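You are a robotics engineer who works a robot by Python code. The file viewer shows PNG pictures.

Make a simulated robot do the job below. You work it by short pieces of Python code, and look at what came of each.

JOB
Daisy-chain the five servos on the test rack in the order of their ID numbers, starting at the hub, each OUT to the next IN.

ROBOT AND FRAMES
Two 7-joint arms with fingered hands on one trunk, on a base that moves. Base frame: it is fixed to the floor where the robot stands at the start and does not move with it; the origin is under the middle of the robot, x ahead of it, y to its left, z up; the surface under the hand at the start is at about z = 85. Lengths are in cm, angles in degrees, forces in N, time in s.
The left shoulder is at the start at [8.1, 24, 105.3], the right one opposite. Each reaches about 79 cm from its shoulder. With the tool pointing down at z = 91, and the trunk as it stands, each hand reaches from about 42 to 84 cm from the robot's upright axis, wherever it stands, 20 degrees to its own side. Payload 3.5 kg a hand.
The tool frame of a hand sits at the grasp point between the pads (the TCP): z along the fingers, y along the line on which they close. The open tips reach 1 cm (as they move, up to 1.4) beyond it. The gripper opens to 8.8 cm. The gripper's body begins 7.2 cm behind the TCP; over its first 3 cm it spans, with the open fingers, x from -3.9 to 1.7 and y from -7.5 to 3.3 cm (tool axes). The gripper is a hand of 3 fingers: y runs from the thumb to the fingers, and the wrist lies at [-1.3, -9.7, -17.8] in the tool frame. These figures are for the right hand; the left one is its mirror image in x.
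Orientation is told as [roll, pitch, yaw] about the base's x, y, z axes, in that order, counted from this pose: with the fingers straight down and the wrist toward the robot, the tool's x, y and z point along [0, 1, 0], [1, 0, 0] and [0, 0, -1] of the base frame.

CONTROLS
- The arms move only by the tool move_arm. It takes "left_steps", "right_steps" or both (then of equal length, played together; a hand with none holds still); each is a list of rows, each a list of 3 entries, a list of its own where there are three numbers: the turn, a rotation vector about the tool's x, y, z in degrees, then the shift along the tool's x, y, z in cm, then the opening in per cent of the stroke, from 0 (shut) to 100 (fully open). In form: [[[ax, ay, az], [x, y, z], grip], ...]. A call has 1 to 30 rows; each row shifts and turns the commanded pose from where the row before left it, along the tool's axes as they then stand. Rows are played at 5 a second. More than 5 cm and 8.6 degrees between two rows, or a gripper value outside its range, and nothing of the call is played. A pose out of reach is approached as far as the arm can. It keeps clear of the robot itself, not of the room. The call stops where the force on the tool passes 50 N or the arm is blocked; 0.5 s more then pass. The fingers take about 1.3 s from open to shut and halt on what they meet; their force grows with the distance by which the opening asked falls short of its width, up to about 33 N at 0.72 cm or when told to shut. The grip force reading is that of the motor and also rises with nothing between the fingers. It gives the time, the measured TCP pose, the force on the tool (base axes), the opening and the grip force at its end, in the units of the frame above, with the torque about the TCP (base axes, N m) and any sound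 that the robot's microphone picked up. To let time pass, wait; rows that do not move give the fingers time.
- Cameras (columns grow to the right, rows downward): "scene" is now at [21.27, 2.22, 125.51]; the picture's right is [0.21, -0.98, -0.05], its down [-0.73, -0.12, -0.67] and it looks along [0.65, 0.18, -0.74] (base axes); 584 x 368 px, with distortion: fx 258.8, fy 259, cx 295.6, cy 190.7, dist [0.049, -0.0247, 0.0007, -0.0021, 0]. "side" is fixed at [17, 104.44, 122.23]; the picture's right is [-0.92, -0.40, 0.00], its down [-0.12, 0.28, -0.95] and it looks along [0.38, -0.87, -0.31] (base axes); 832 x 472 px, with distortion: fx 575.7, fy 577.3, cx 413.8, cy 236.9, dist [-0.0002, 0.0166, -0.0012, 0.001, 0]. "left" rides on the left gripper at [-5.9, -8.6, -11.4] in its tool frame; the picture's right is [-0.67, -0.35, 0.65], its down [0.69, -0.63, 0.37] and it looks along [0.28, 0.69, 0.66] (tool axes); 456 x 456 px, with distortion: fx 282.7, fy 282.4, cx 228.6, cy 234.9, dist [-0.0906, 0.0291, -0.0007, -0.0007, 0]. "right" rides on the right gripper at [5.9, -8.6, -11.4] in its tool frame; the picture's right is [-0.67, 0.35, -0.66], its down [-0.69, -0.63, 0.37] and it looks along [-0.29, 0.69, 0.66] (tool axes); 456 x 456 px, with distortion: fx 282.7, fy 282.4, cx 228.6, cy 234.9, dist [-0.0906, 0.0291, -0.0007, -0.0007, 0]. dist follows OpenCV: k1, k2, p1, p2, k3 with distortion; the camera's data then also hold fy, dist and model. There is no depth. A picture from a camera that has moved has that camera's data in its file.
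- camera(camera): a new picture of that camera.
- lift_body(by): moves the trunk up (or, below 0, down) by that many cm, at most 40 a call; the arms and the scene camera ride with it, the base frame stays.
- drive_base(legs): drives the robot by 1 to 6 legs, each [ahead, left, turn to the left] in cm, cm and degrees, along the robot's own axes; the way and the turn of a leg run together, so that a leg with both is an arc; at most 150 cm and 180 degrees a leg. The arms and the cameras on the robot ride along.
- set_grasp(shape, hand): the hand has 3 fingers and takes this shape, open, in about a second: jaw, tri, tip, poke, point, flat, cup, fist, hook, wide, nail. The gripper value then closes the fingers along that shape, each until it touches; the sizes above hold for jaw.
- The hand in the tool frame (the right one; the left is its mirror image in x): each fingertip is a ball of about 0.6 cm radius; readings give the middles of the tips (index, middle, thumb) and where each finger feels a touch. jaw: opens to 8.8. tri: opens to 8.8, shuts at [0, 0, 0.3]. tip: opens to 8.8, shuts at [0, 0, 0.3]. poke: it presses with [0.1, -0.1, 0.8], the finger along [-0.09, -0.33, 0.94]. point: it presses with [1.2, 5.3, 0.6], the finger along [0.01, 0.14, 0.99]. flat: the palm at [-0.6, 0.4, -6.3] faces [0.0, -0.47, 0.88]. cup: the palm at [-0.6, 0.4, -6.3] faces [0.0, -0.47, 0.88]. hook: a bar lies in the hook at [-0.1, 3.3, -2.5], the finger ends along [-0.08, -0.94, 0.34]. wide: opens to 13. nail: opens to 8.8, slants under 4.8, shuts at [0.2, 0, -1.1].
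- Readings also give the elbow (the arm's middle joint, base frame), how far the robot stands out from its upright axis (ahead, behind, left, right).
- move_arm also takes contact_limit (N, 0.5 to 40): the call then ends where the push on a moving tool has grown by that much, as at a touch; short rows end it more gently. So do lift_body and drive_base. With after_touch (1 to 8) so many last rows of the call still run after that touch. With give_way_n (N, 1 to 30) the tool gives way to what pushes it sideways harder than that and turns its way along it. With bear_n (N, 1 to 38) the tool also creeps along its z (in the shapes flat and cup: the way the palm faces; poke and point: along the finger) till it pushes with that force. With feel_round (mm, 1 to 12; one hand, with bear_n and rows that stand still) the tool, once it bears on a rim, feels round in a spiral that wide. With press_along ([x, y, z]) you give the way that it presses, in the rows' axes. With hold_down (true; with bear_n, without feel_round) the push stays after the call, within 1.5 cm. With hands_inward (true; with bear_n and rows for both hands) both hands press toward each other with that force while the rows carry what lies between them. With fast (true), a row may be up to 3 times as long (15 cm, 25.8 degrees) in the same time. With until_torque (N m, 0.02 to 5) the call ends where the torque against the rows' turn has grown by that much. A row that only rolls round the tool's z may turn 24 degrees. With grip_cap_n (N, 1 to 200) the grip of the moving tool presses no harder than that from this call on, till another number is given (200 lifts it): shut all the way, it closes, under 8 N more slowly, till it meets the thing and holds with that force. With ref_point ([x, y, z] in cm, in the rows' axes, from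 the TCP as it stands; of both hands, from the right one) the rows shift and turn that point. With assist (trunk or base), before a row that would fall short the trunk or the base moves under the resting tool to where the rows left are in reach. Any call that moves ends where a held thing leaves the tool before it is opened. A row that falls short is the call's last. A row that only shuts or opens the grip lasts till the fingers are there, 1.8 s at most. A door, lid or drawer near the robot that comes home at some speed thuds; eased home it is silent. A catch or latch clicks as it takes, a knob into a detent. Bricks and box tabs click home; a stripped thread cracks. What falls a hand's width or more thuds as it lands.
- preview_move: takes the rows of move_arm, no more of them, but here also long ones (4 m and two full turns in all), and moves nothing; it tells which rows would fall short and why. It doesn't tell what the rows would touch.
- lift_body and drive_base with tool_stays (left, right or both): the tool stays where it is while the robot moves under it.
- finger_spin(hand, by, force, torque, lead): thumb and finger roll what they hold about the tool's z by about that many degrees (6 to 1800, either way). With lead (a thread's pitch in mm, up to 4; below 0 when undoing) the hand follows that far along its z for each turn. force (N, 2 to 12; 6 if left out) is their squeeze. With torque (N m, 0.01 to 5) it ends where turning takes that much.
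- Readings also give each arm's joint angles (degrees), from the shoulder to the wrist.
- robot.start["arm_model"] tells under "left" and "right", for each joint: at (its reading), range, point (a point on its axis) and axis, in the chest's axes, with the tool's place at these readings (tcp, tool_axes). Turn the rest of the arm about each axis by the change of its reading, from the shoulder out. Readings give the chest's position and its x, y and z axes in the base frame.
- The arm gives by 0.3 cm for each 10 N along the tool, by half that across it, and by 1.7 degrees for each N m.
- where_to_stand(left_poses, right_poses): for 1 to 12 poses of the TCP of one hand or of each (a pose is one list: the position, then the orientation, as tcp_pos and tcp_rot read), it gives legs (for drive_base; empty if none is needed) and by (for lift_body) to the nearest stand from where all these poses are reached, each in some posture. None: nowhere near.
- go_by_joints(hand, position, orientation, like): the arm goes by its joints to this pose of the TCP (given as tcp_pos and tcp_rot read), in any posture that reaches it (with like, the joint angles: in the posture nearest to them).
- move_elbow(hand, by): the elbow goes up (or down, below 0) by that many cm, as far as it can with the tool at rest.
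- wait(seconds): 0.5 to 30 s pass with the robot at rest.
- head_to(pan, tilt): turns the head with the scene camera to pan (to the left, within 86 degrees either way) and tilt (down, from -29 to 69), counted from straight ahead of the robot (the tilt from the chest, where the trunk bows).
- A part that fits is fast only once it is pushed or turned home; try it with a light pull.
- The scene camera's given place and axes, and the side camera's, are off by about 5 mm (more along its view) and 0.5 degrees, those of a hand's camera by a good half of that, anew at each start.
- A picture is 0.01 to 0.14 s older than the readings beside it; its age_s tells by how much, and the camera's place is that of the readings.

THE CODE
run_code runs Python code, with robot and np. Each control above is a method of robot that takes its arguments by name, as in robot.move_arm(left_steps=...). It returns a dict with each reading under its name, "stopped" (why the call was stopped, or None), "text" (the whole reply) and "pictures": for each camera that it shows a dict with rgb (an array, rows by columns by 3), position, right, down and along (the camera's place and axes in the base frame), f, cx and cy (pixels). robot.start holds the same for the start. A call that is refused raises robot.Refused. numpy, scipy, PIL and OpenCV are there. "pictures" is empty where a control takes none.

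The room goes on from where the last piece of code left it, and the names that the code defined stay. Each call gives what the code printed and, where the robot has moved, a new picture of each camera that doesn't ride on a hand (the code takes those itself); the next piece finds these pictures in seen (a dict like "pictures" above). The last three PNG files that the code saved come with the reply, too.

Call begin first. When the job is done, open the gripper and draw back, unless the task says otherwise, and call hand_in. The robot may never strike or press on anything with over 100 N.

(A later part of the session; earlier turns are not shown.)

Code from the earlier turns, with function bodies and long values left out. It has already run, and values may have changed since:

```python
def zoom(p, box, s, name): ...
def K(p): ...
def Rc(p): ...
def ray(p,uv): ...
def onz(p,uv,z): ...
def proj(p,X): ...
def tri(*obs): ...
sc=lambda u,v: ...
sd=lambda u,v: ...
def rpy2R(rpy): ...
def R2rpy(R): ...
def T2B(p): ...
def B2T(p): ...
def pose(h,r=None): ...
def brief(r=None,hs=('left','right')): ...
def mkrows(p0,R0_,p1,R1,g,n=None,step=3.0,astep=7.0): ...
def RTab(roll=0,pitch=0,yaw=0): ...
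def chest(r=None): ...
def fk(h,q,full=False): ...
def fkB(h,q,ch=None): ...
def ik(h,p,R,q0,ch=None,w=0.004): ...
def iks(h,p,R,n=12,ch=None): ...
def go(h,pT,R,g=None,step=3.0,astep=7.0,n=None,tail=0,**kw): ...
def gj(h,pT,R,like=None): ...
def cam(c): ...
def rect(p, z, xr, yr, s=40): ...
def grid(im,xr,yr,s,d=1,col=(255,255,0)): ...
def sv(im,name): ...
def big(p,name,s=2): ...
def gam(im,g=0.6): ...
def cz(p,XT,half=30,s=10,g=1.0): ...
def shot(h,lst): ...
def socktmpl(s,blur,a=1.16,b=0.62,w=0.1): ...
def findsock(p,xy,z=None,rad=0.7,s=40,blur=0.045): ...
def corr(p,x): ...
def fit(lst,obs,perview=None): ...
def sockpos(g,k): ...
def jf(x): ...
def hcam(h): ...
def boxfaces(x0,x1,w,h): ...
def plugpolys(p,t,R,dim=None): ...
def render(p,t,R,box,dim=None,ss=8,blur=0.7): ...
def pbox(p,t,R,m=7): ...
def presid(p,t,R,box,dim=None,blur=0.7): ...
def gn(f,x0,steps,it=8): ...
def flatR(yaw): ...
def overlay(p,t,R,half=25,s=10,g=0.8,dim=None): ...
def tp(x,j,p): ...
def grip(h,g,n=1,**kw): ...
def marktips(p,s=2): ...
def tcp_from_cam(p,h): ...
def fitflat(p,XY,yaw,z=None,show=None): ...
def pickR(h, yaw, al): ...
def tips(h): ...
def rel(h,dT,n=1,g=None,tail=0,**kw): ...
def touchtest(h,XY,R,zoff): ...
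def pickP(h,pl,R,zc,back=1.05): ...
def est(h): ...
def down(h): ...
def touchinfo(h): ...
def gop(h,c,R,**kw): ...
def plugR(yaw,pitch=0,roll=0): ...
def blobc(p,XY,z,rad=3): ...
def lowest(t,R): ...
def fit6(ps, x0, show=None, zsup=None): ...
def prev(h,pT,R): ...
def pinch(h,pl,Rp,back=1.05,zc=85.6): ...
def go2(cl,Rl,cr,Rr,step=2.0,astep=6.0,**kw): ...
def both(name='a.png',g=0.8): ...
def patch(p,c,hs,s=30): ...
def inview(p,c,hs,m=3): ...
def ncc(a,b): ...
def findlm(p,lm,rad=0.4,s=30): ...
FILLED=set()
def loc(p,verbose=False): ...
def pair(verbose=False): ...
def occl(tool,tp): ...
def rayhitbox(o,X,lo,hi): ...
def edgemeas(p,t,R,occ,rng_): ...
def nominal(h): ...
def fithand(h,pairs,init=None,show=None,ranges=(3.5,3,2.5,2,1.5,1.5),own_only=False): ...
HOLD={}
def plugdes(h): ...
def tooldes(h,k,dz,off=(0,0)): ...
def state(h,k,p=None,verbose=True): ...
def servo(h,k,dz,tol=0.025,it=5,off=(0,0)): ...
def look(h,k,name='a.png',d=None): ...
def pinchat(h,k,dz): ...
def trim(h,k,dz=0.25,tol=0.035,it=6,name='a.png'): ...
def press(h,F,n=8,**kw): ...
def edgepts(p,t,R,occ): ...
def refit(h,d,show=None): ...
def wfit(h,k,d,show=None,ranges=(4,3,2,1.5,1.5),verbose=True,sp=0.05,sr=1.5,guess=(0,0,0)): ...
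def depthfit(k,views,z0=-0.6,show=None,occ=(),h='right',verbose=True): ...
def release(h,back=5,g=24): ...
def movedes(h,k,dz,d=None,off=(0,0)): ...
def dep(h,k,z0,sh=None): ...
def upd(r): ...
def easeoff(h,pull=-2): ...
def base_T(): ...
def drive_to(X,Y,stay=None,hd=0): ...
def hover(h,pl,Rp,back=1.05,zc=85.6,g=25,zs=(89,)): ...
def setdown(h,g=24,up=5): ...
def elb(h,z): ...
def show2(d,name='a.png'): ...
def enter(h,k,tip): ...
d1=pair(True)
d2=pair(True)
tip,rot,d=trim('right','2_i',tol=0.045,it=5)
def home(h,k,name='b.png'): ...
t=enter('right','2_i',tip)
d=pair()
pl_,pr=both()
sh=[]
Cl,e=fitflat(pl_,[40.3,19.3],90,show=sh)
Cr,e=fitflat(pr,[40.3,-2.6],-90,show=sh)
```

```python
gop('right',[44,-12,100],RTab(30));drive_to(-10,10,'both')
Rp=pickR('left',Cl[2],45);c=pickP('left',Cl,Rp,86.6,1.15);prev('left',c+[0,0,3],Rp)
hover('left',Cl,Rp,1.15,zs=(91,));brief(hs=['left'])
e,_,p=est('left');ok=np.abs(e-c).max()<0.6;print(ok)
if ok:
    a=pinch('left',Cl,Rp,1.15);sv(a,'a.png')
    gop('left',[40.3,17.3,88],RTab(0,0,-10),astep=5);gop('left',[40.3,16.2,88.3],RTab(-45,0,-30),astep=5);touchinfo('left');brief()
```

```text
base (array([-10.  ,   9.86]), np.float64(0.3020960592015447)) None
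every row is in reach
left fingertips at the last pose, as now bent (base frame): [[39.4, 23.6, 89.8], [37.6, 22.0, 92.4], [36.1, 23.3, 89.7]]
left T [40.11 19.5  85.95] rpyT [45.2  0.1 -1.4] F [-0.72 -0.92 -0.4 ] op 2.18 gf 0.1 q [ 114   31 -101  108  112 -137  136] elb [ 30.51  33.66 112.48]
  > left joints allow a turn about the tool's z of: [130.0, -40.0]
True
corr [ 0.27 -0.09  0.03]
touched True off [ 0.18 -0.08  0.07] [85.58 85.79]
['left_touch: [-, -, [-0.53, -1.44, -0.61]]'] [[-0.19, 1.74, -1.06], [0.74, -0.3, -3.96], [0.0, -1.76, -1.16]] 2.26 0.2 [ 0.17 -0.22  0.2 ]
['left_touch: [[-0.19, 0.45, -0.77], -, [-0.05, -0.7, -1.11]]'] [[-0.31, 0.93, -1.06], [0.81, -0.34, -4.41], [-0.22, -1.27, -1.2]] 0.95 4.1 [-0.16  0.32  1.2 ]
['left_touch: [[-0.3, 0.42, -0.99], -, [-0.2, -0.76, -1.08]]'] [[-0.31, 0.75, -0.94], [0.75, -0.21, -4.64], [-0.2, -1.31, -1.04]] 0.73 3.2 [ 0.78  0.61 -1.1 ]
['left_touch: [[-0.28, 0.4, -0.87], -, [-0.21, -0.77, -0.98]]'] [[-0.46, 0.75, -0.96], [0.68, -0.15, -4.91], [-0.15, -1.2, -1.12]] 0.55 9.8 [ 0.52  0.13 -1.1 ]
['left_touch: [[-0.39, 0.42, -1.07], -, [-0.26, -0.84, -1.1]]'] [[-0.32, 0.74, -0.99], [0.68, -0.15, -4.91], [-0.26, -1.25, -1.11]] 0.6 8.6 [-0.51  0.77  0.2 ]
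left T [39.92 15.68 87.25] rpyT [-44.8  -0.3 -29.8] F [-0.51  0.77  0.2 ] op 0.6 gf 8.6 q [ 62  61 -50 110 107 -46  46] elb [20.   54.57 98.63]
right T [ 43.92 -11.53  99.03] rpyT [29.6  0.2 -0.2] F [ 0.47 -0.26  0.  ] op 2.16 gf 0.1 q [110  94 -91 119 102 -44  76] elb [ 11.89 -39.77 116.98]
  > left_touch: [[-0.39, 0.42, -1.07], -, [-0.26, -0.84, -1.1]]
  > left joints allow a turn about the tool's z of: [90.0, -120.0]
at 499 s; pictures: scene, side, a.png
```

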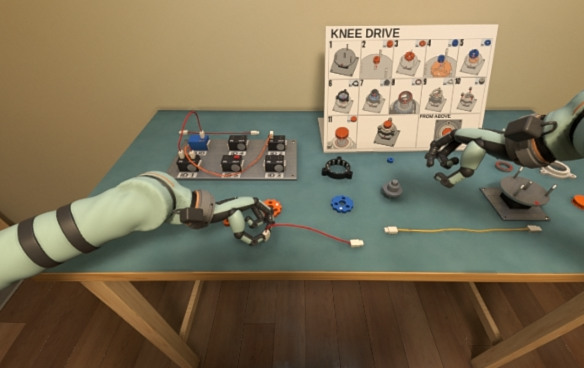

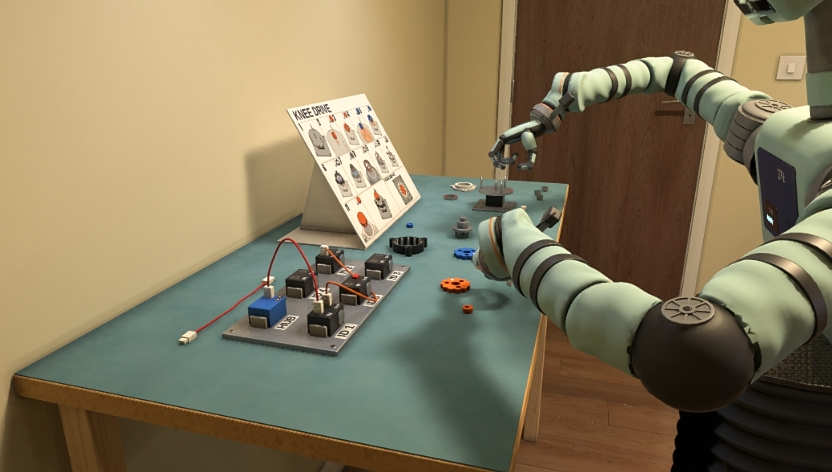

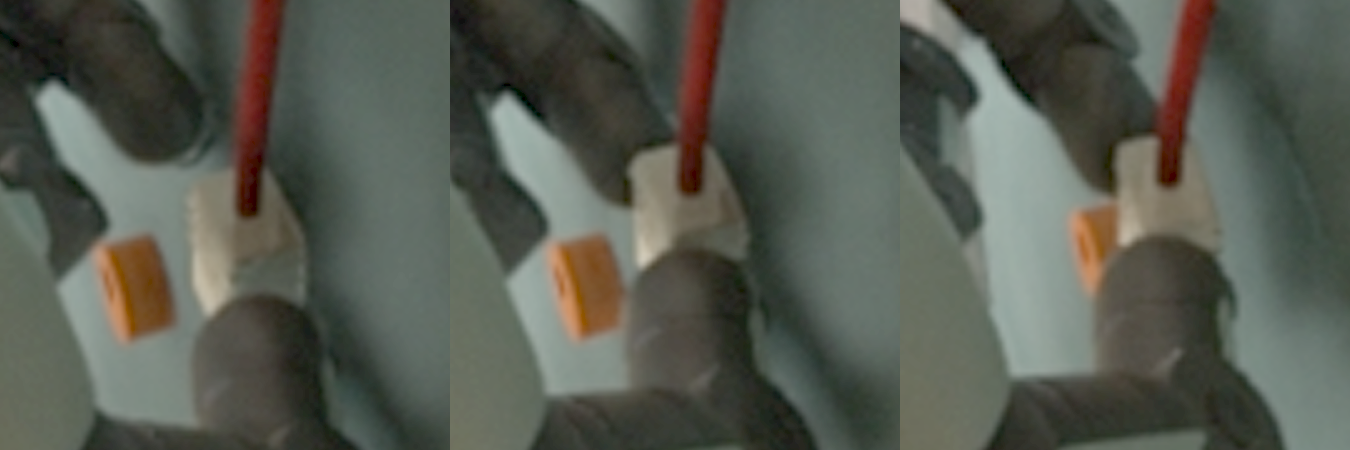

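```python
gop('right',[39,-5.5,90.5],RTab(5));upd(robot.wait(seconds=0.5));p=hcam('right');sh=[]
x,e=fit6([p],np.r_[blobc(p,[40.2,-1.8],85.7)+[0,-.5],85.36,-90,0,0],sh);print(x,e)
Cr,e=fitflat(p,x[:2],x[3]);print(Cr,e);sv(np.hstack(sh),'b.png')
Rr=pickR('right',Cr[2],45);c=pickP('right',Cr,Rr,86.6,1.15);prev('right',c+[0,0,3],Rr)
if abs(x[4])<6 and abs(x[5])<8:
    go('right',pickP('right',Cr,Rr,92,1.15)+[0,-3,0],Rr,astep=6)
    hover('right',Cr,Rr,1.15,zs=());brief()
    pl_,pr=both()
```

```text
[ 39.95  -1.42  85.41 -86.2   -0.55   1.45] 5.0
[ 39.98  -1.41 -85.86] 5.2
every row is in reach
right fingertips at the last pose, as now bent (base frame): [[41.1, 5.3, 89.7], [38.9, 6.3, 92.4], [37.8, 4.7, 89.8]]
left T [39.89 15.81 87.36] rpyT [-44.8  -0.3 -29.8] F [-0.5  -0.74 -0.3 ] op 0.64 gf 9.0 q [ 62  62 -49 110 107 -47  46] elb [19.97 54.57 98.36]
right T [40.13 -0.94 85.89] rpyT [-44.6   0.    4. ] F [ 0.54 -0.47  0.  ] op 2.24 gf 0.1 q [ 125   29 -115  111  104 -114  128] elb [ 28.64 -12.   118.54]
  > left_touch: [[-0.33, 0.46, -0.98], -, [-0.26, -0.8, -1.07]]
  > right joints allow a turn about the tool's z of: [30.0, -140.0]
at 505 s; pictures: scene, side, b.png, a.png
```

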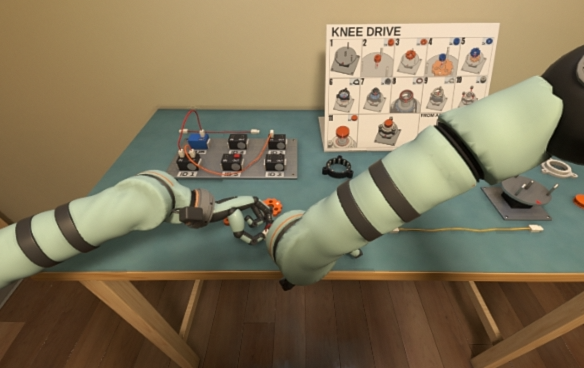

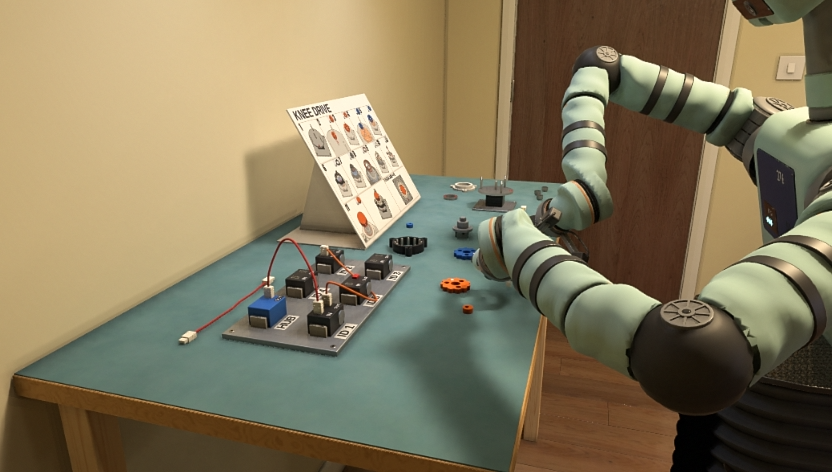

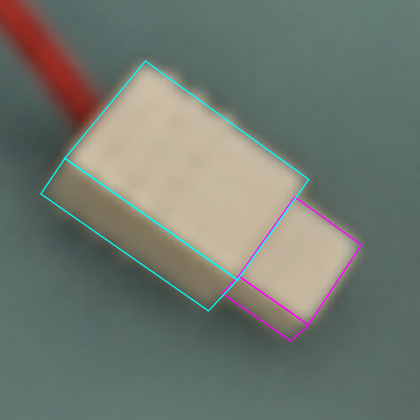

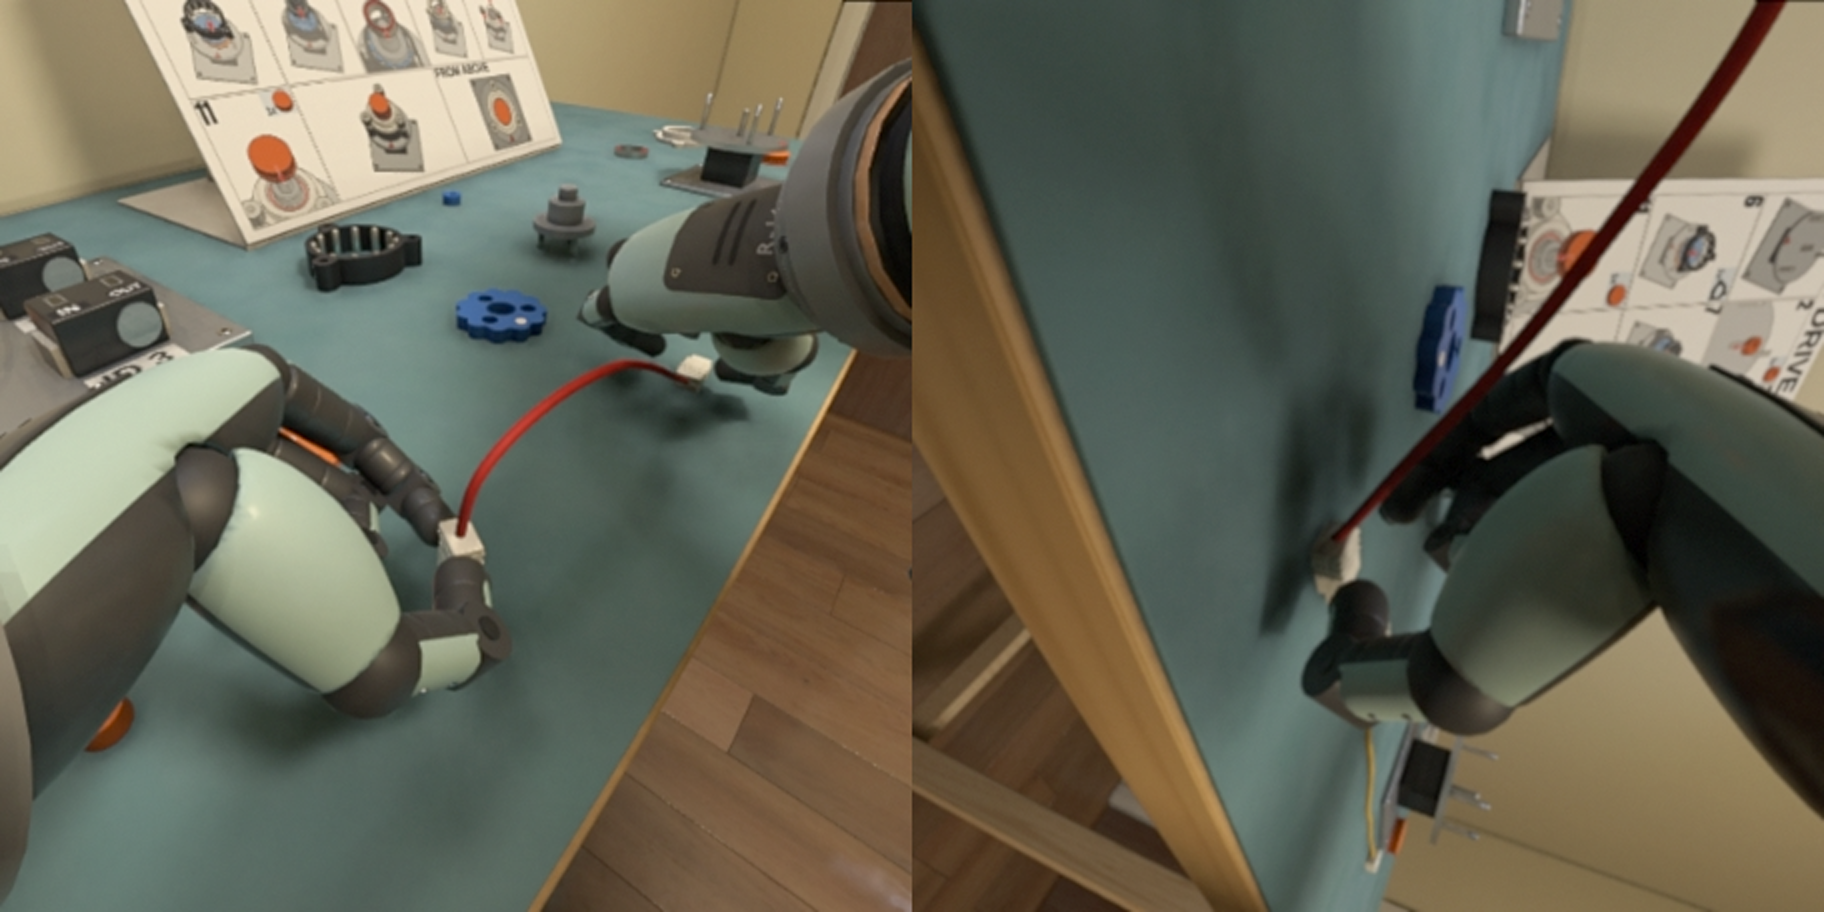

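```python
t=T2B([Cr[0],Cr[1],85.35]);R_=plugR(Cr[2])
sv(np.hstack([overlay(pl_,t,R_,30,8,0.6),overlay(pr,t,R_,30,8,0.5),cz(pr,B2T(t-0.5*R_[:,0]),30,8,0.5)]),'a.png')
```

```text
at 505 s; pictures: a.png
```

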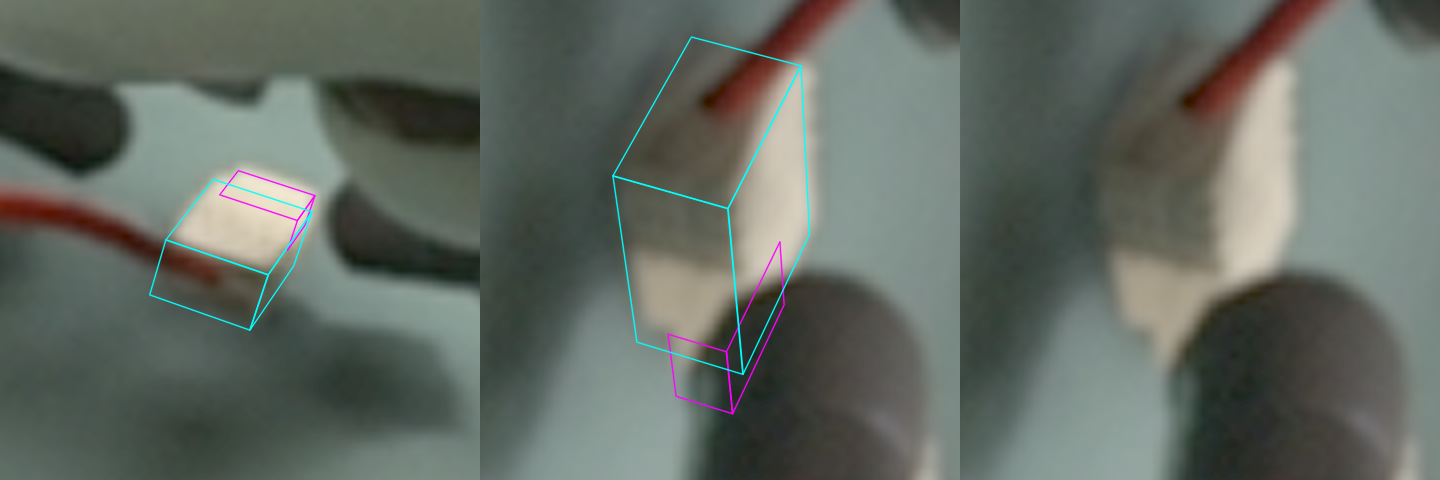

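```python
a=pinch('right',Cr,Rr,1.15);sv(a,'c.png')
go2([40.3,16,89.5],RTab(-45,0,-25),[40,1.5,89.5],RTab(0,0,0))
go2([43,14,96],RTab(-45),[43,4,96],RTab(45));touchinfo('left');touchinfo('right')
drive_to(2,17);elb('left',106);elb('right',108);brief()
go2([62,22.5,94],RTab(-45),[63,14.5,93.5],RTab(45));d0=pair(True)
go2([66,22.5,93.5],RTab(-45),[68,15,93],RTab(45));d1=pair(True)
go2([69,22.5,93.5],RTab(-45),[66,15,93.5],RTab(45));d2=pair(True)
rows=[]
for h in('left','right'):
    sh=[];HOLD[h]=fithand(h,[d0,d1,d2],show=sh);rows.append(np.hstack(sh))
sv(np.vstack(rows),'b.png');show2(d2)
```

```text
corr [-0.2  -0.24  0.09]
touched True off [-0.09 -0.25  0.06] [85.61 85.77]
['right_touch: [-, -, [0.56, -1.39, -0.64]]'] [[0.21, 1.77, -0.96], [-0.67, -0.34, -3.92], [0.23, -1.81, -1.22]] 2.24 0.1 [-0.82 -0.1   0.6 ]
['right_touch: [[0.4, 0.53, -0.81], -, [0.31, -0.81, -1.1]]'] [[0.21, 0.89, -1.15], [-0.65, -0.33, -4.14], [0.19, -1.32, -1.3]] 0.98 5.9 [ 0.31 -0.75  2.8 ]
['right_touch: [[0.18, 0.39, -0.99], -, [0.19, -0.86, -1.11]]'] [[0.28, 0.85, -0.96], [-0.64, -0.31, -4.57], [0.19, -1.32, -1.3]] 0.79 3.1 [ 0.21  0.07 -0.1 ]
['right_touch: [[0.33, 0.37, -0.77], -, [0.25, -0.68, -1.05]]'] [[0.37, 0.79, -1.01], [-0.67, -0.22, -4.86], [0.19, -1.2, -1.29]] 0.62 9.2 [-0.01 -0.1  -1.  ]
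['left_touch: [[-0.27, 0.44, -1.14], -, [-0.18, -0.83, -1.15]]'] [[-0.34, 0.82, -1.04], [0.68, -0.15, -4.91], [-0.14, -1.2, -1.11]] 0.59 8.6 [0.35 0.36 0.3 ]
['right_touch: [[0.3, 0.45, -1.01], -, [0.34, -0.8, -1.21]]'] [[0.27, 0.7, -1.11], [-0.67, -0.22, -4.86], [0.29, -1.22, -1.24]] 0.67 8.9 [ 0.59 -0.88  1.1 ]
base (array([ 2.04, 16.68]), np.float64(0.10209605920154541)) None
left elbow [ 35.03  60.29 105.22] [ 80.  64. -59. 123.  68. -58. 120.] None
left T [54.8  20.06 95.12] rpyT [-44.6   0.1   0. ] F [ 0.43 -0.56 -0.6 ] op 0.59 gf 8.6 q [ 80  64 -59 123  68 -58 120] elb [ 35.03  60.29 105.22]
right T [54.91 11.64 95.22] rpyT [45.3  0.   0.1] F [-0.06  1.12 -0.5 ] op 0.66 gf 8.5 q [ 96  72 -79 124  62 -42 124] elb [ 33.38 -27.96 111.92]
  > left_touch: [[-0.35, 0.34, -1.17], -, [-0.17, -0.76, -1.09]]
  > right_touch: [[0.15, 0.4, -0.99], -, [0.25, -0.75, -1.16]]
loc 10 [0.07 0.07 0.08 0.05 0.05 0.01] rms px 0.07
loc 8 [-0.04  0.01 -0.03 -0.11  0.04 -0.01] rms px 0.07
loc 10 [-0.01  0.1   0.05  0.02  0.07  0.  ] rms px 0.08
loc 4 [ 0.08 -0.03  0.03 -0.03  0.05 -0.02] rms px 0.07
loc 8 [ 0.05  0.07 -0.09 -0.07  0.04  0.08] rms px 0.09
loc 10 [ 0.06 -0.05  0.05 -0.08  0.1   0.04] rms px 0.07
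left in hand: tip [1.05 0.06 0.38] rot vs nominal (about n,w,u) [ 6.86 -3.54 -2.75] pinch in plug [-1.23  0.18  0.21] res 0.28 shifts [-0.   -0.03  0.   -0.   -0.02 -0.01  0.   -0.01  0.01]
right in hand: tip [-0.79 -0.04  0.4 ] rot vs nominal (about n,w,u) [-1.97 -0.02  1.04] pinch in plug [-1.08 -0.18  0.31] res 0.29 shifts [ 0.02  0.03  0.01 -0.   -0.01  0.03  0.02  0.   -0.02]
at 527 s; pictures: scene, side, c.png, b.png, a.png
```

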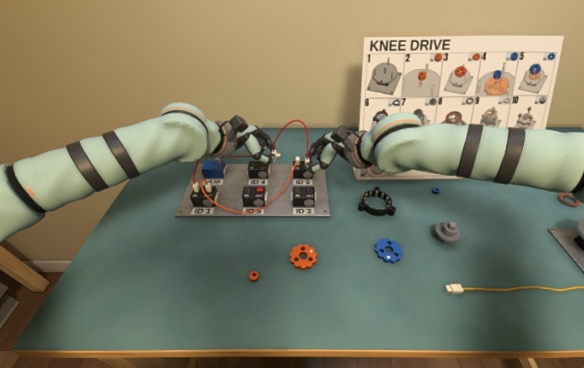

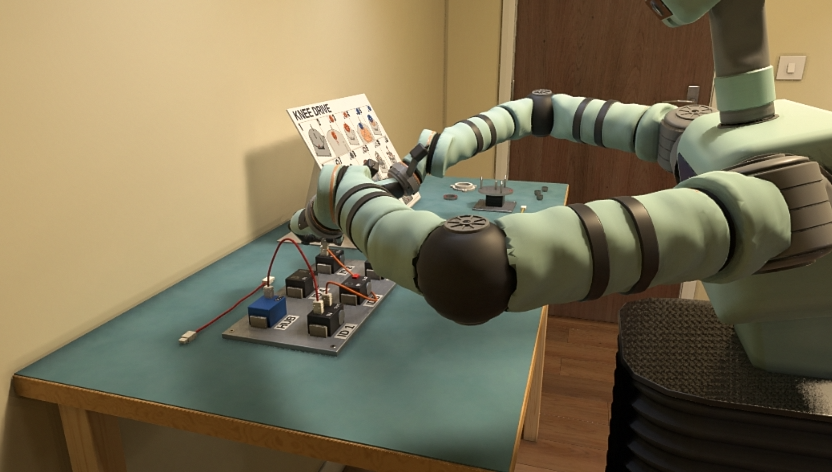

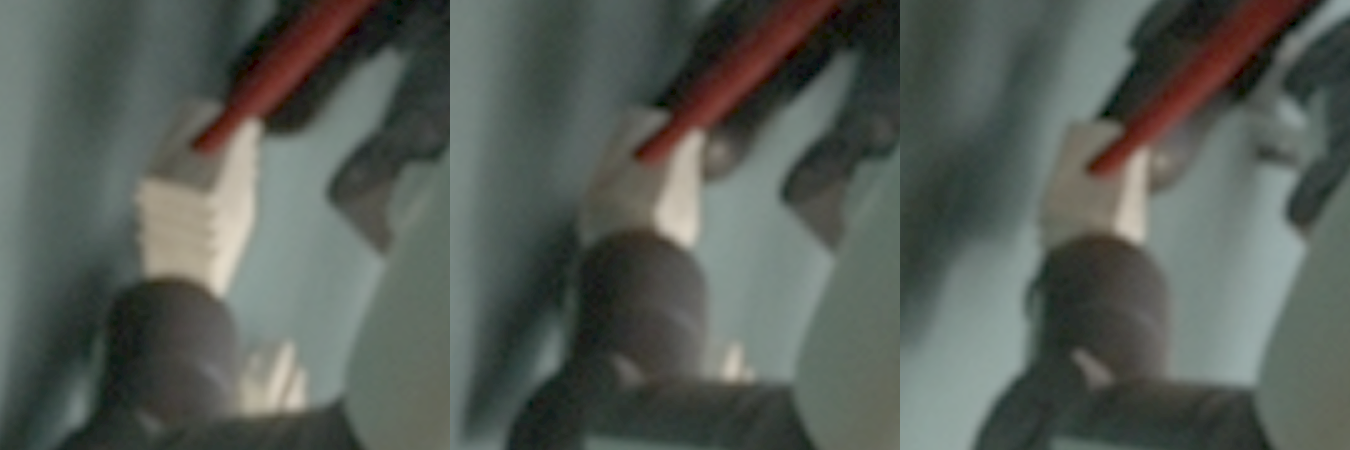

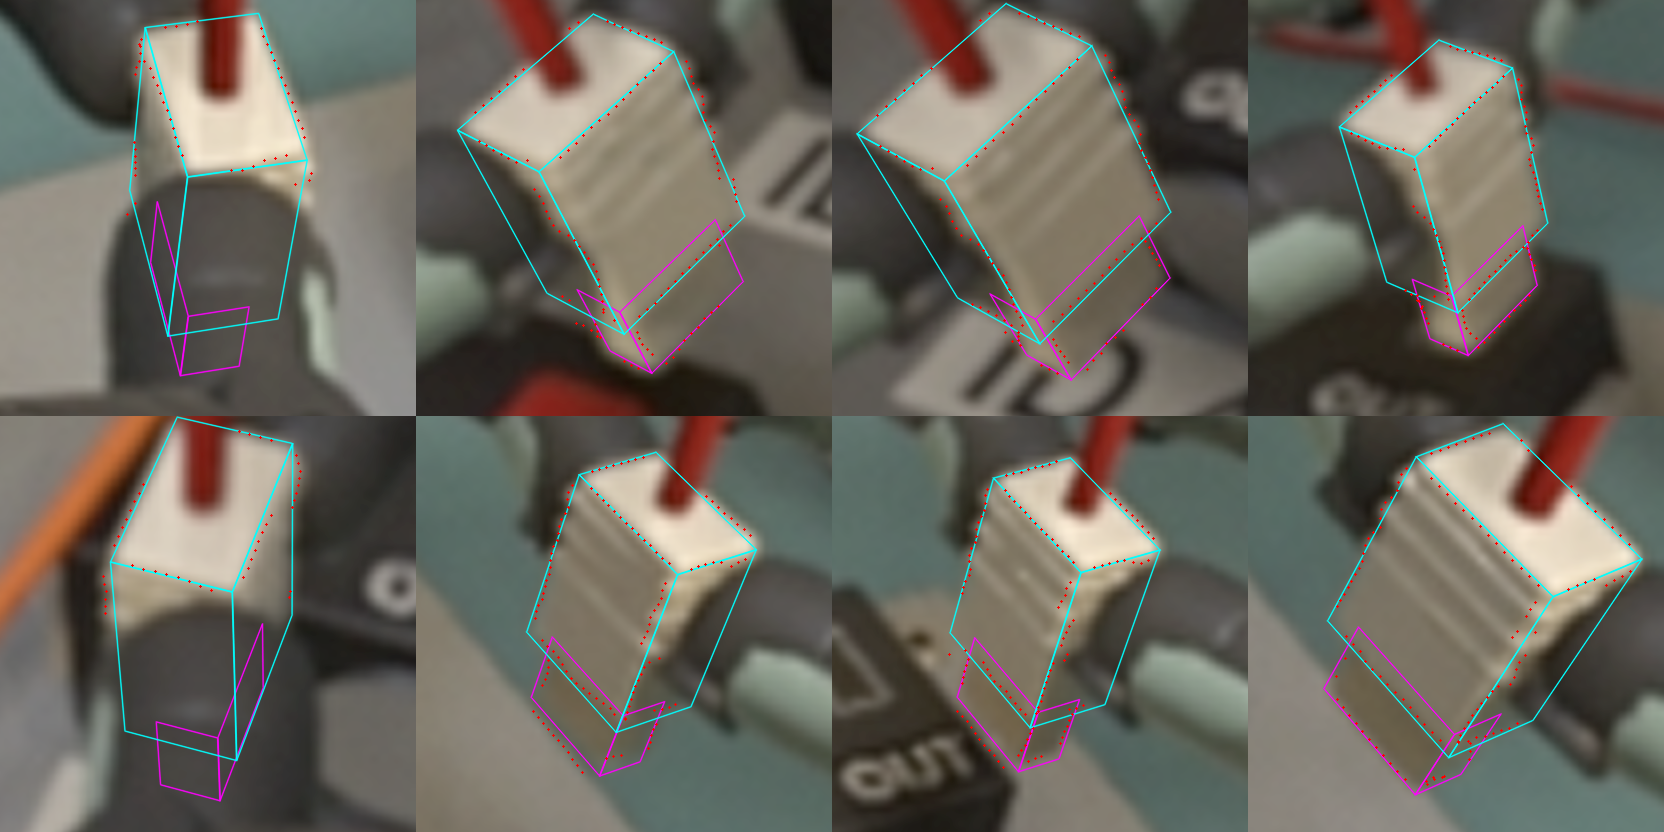

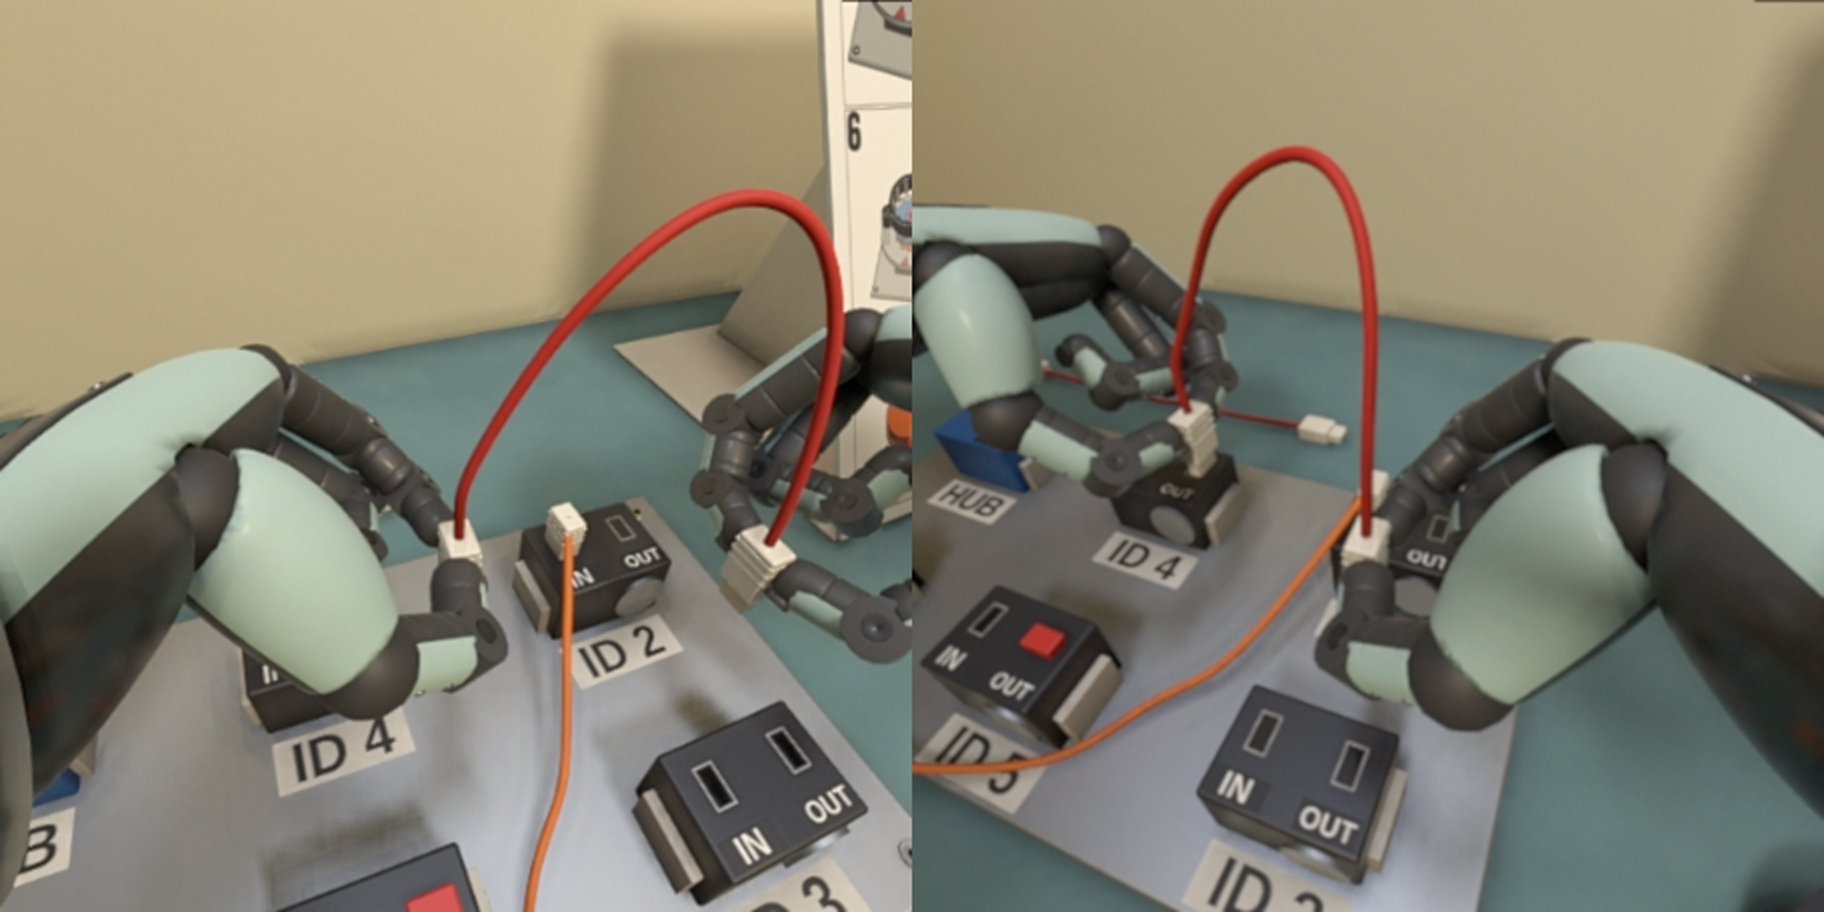

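```python
cr,Rr=pinchat('right','2_o',1.5)
go2([70,22.5,93],RTab(-45),cr,Rr);d=pair(True)
sh=[];HOLD['right']=fithand('right',[d1,d2,d],init=HOLD['right'],show=sh,ranges=(2,1.5,1.5))
movedes('right','2_o',0.35,d)
tip,rot,d=trim('right','2_o',tol=0.045,it=5,name='c.png')
if np.abs(tip[:2]).max()<0.08:
    t=enter('right','2_o',tip)
    if t[2]<-0.12 and np.abs(t[:2]).max()<0.12: home('right','2_o')
```

```text
loc 7 [ 0.06  0.22 -0.08 -0.    0.03 -0.03] rms px 0.08
loc 6 [ 0.11 -0.07 -0.09 -0.01  0.01 -0.04] rms px 0.06
right in hand: tip [-0.77 -0.03  0.41] rot vs nominal (about n,w,u) [-2.16 -0.03  1.63] pinch in plug [-1.07 -0.18  0.3 ] res 0.26 shifts [-0.   -0.02  0.03  0.02  0.   -0.01 -0.    0.05 -0.01]
  wfit tip [-0.042, 0.0, 0.444] rot [ 0.86  0.14 -1.12] nlm 6 5 x [-0.    0.06 -0.01  0.97  1.1  -0.59 -0.   -0.04  0.01] npts [50, 134]
touched True [-1.73  0.63 -0.4 ]
press 5 F [ 0.69 -1.7   4.7 ] gf 19.6 None []
  wfit tip [-0.031, -0.053, -0.19] rot [ 2.44  1.68 -2.6 ] nlm 6 5 x [ 0.03  0.02  0.    2.41  2.66 -2.21 -0.   -0.03  0.01] npts [52, 114]
  right 2_o tip off [0.005, -0.149, -0.248] rot [-0.23 -0.52 -0.19] nlm 6 F [ 0.36 -1.15  4.4 ]
press 10 F [ 1.88 -1.05  8.4 ] gf 20.2 None []
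  right 2_o tip off [0.015, -0.174, -0.306] rot [-0.13 -0.65 -0.18] nlm 6 F [ 1.56 -1.21  9.5 ]
  depth 2_o -0.209 [-0.   -0.02 -0.21  2.5   4.48 -1.88] [6, 6]
   [538.8 s] heard: snap
press 16 F [ 2.53  0.08 16.8 ] gf 19.9 None ['heard: snap']
  right 2_o tip off [-0.005, -0.104, -1.004] rot [ 0.03 -0.71 -0.21] nlm 5 F [ 2.85 -2.18 16.2 ]
  depth 2_o -0.800 [-0.   -0.   -0.8   2.93  3.84 -0.32] [6, 5]
press 18 F [ 2.53 -0.73 17.3 ] gf 19.9 None []
  right 2_o tip off [-0.014, -0.116, -1.086] rot [ 0.04 -0.71 -0.14] nlm 5 F [ 2.71 -0.85 17.3 ]
  depth 2_o -0.798 [-0.   -0.   -0.8   4.11  3.5  -0.54] [6, 5]
['right_touch: [[0.03, 0.51, -0.65], -, [0.05, -0.75, -0.77]]'] [[0.31, 0.82, -1.08], [-0.67, -0.22, -4.86], [0.28, -1.17, -1.27]] 0.71 20.4 [ 2.71 -0.85 17.3 ]
at 541 s; pictures: scene, side, c.png, a.png, b.png
```

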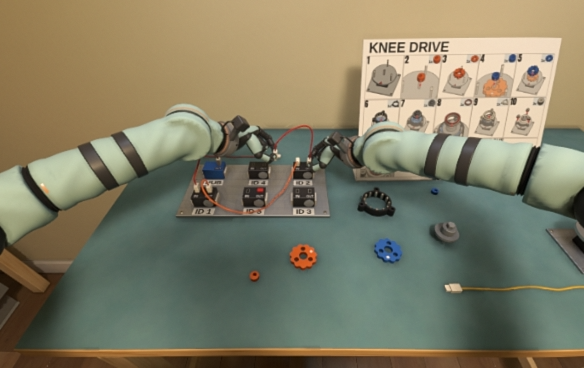

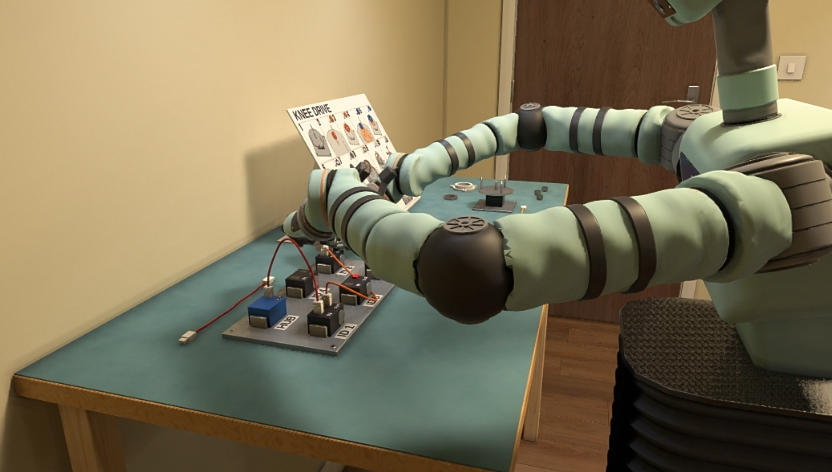

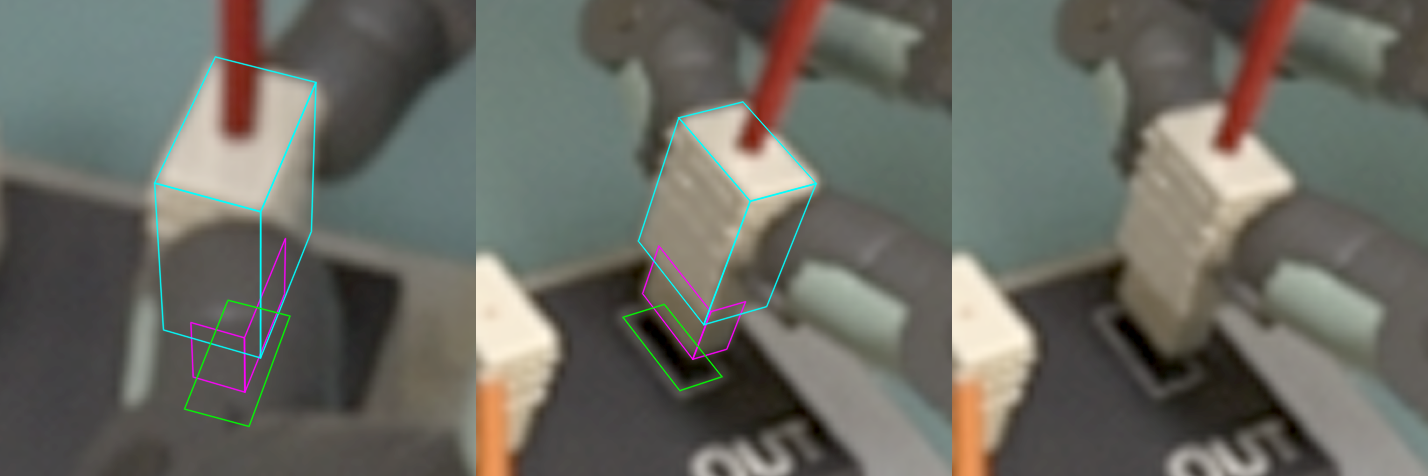

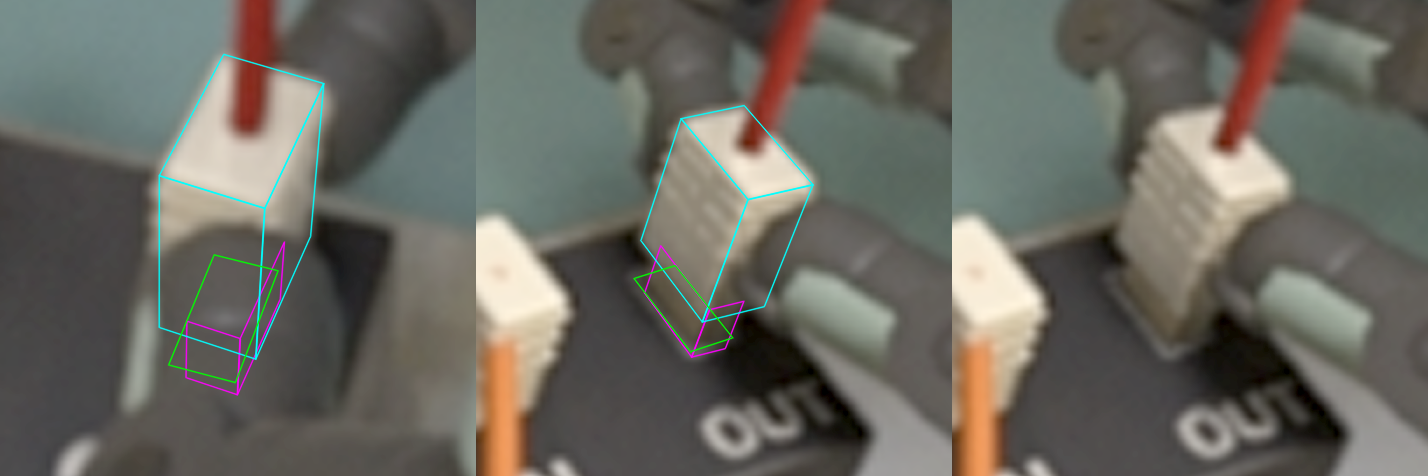

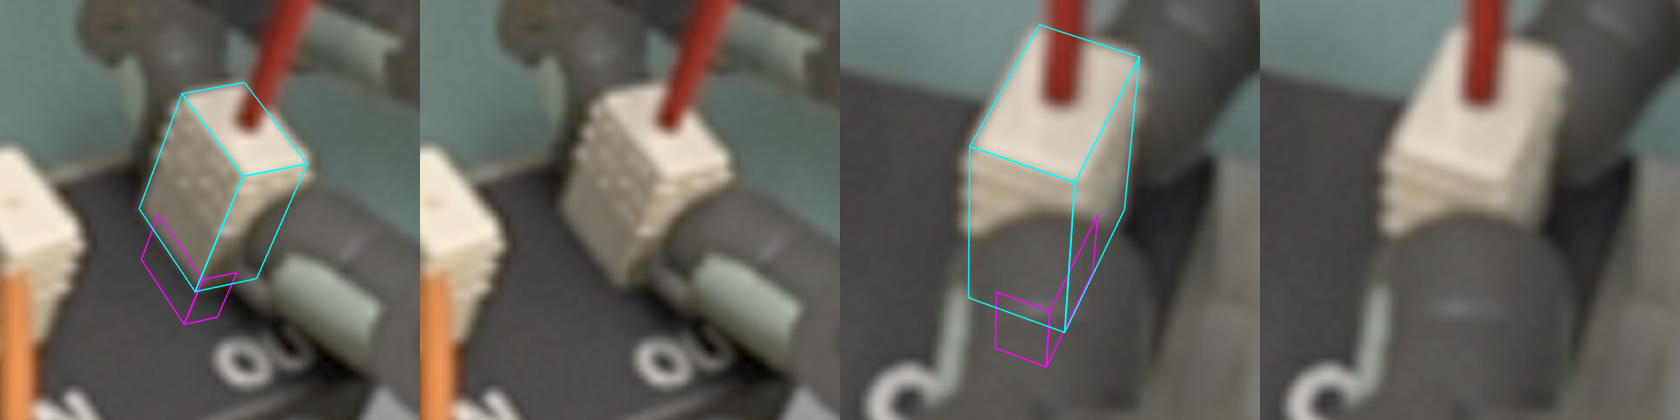

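```python
easeoff('right');release('right',back=3.5);FILLED.add('2_o')
go2([68,21.5,93],RTab(-45),[65,10.5,93.5],RTab(45))
cl,Rl=pinchat('left','3_i',1.2)
go2(cl,Rl,[63,10.5,92.5],RTab(45));d=pair(True);depthfit('2_o',[d['left'],d['right']],-0.75)
gop('right',[61,10.5,92],RTab(45));d3=pair(True)
sh=[];HOLD['left']=fithand('left',[d2,d,d3],init=HOLD['left'],show=sh,ranges=(2,1.5,1.5))
movedes('left','3_i',0.35,d3)
tip,rot,d=trim('left','3_i',tol=0.045,it=5,name='c.png')
if np.abs(tip[:2]).max()<0.08:
    t=enter('left','3_i',tip)
    if t[2]<-0.12 and np.abs(t[:2]).max()<0.12: home('left','3_i')
```

```text
ease [ 0.38 -0.09  8.93]
   ease [-1.55 -1.3   1.29]
   ease [-0.9  -0.47  0.38]
   ease [-1.43  0.65 -0.39]
   ease [-1.51  0.13 -2.84]
[] [[0.17, 1.7, -1.12], [-0.66, -0.41, -3.99], [0.25, -1.78, -1.08]] 2.19 0.1 [0.61 0.02 1.  ]
loc 5 [-0.05  0.06  0.08 -0.04 -0.01 -0.02] rms px 0.09
loc 10 [ 0.03  0.1  -0.01 -0.05  0.04 -0.09] rms px 0.08
  depth 2_o -0.768 [ 0.   -0.   -0.77  0.17  0.51 -0.13] [5, 10]
loc 5 [-0.04  0.05  0.07 -0.03 -0.   -0.02] rms px 0.09
loc 9 [ 0.14 -0.07 -0.02 -0.02  0.1  -0.01] rms px 0.09
left in hand: tip [1.04 0.1  0.43] rot vs nominal (about n,w,u) [ 6.55 -3.16 -3.65] pinch in plug [-1.21  0.19  0.22] res 0.26 shifts [-0.02  0.02  0.04  0.01 -0.04 -0.    0.01 -0.03 -0.01]
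  wfit tip [0.036, -0.052, 0.295] rot [-0.2   0.13  1.26] nlm 5 9 x [ 0.01 -0.05  0.   -1.07  0.23  0.44 -0.02  0.04 -0.  ] npts [57, 132]
  wfit tip [0.072, 0.032, 0.324] rot [-0.48 -0.08  1.31] nlm 5 9 x [ 0.01 -0.05 -0.   -1.17  0.38  0.25 -0.01  0.04  0.  ] npts [57, 123]
  wfit tip [-0.006, 0.018, 0.258] rot [-0.55 -0.29  1.01] nlm 5 9 x [ 0.01 -0.05 -0.01 -0.88  0.43 -0.01 -0.01  0.04  0.01] npts [57, 124]
touched True [-0.36  0.35 -0.3 ]
press 5 F [-0.76  1.91  3.9 ] gf 20.0 None []
  wfit tip [0.016, 0.063, -0.216] rot [-1.16  0.74 -0.58] nlm 4 8 x [ 0.01 -0.02  0.08  0.79  1.05  1.05 -0.01  0.01 -0.03] npts [43, 103]
  left 3_i tip off [0.042, 0.116, -0.348] rot [-0.1  -0.3   0.22] nlm 4 F [-1.08  1.05  3.9 ]
press 10 F [-0.01  1.51  8.7 ] gf 19.9 None []
  left 3_i tip off [0.04, 0.129, -0.537] rot [-0.14 -0.49  0.16] nlm 4 F [0.32 1.67 8.6 ]
  depth 3_i -0.393 [-0.    0.01 -0.39  0.64  3.52  0.92] [8, 4]
   [565.3 s] heard: snap
press 16 F [ 1.45  1.12 15.2 ] gf 19.8 None ['heard: snap']
  left 3_i tip off [0.065, 0.115, -1.094] rot [-0.2  -0.67  0.08] nlm 4 F [ 3.55  0.15 15.5 ]
  depth 3_i -0.789 [ 0.    0.   -0.79 -2.52  2.51  0.9 ] [8, 4]
press 18 F [ 2.37  0.4  14.7 ] gf 20.0 None []
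  left 3_i tip off [0.024, 0.152, -1.258] rot [-0.2  -0.71  0.19] nlm 4 F [ 3.04  0.11 15.2 ]
  depth 3_i -0.803 [ 0.    0.   -0.8  -2.68  2.78  0.86] [8, 4]
['left_touch: [[0.0, 0.4, -0.68], -, [-0.23, -0.73, -0.81]]'] [[-0.32, 0.88, -1.07], [0.72, -0.15, -4.84], [-0.36, -1.22, -1.25]] 0.72 20.5 [ 3.04  0.11 15.2 ]
at 568 s; pictures: scene, side, c.png, a.png, b.png
```

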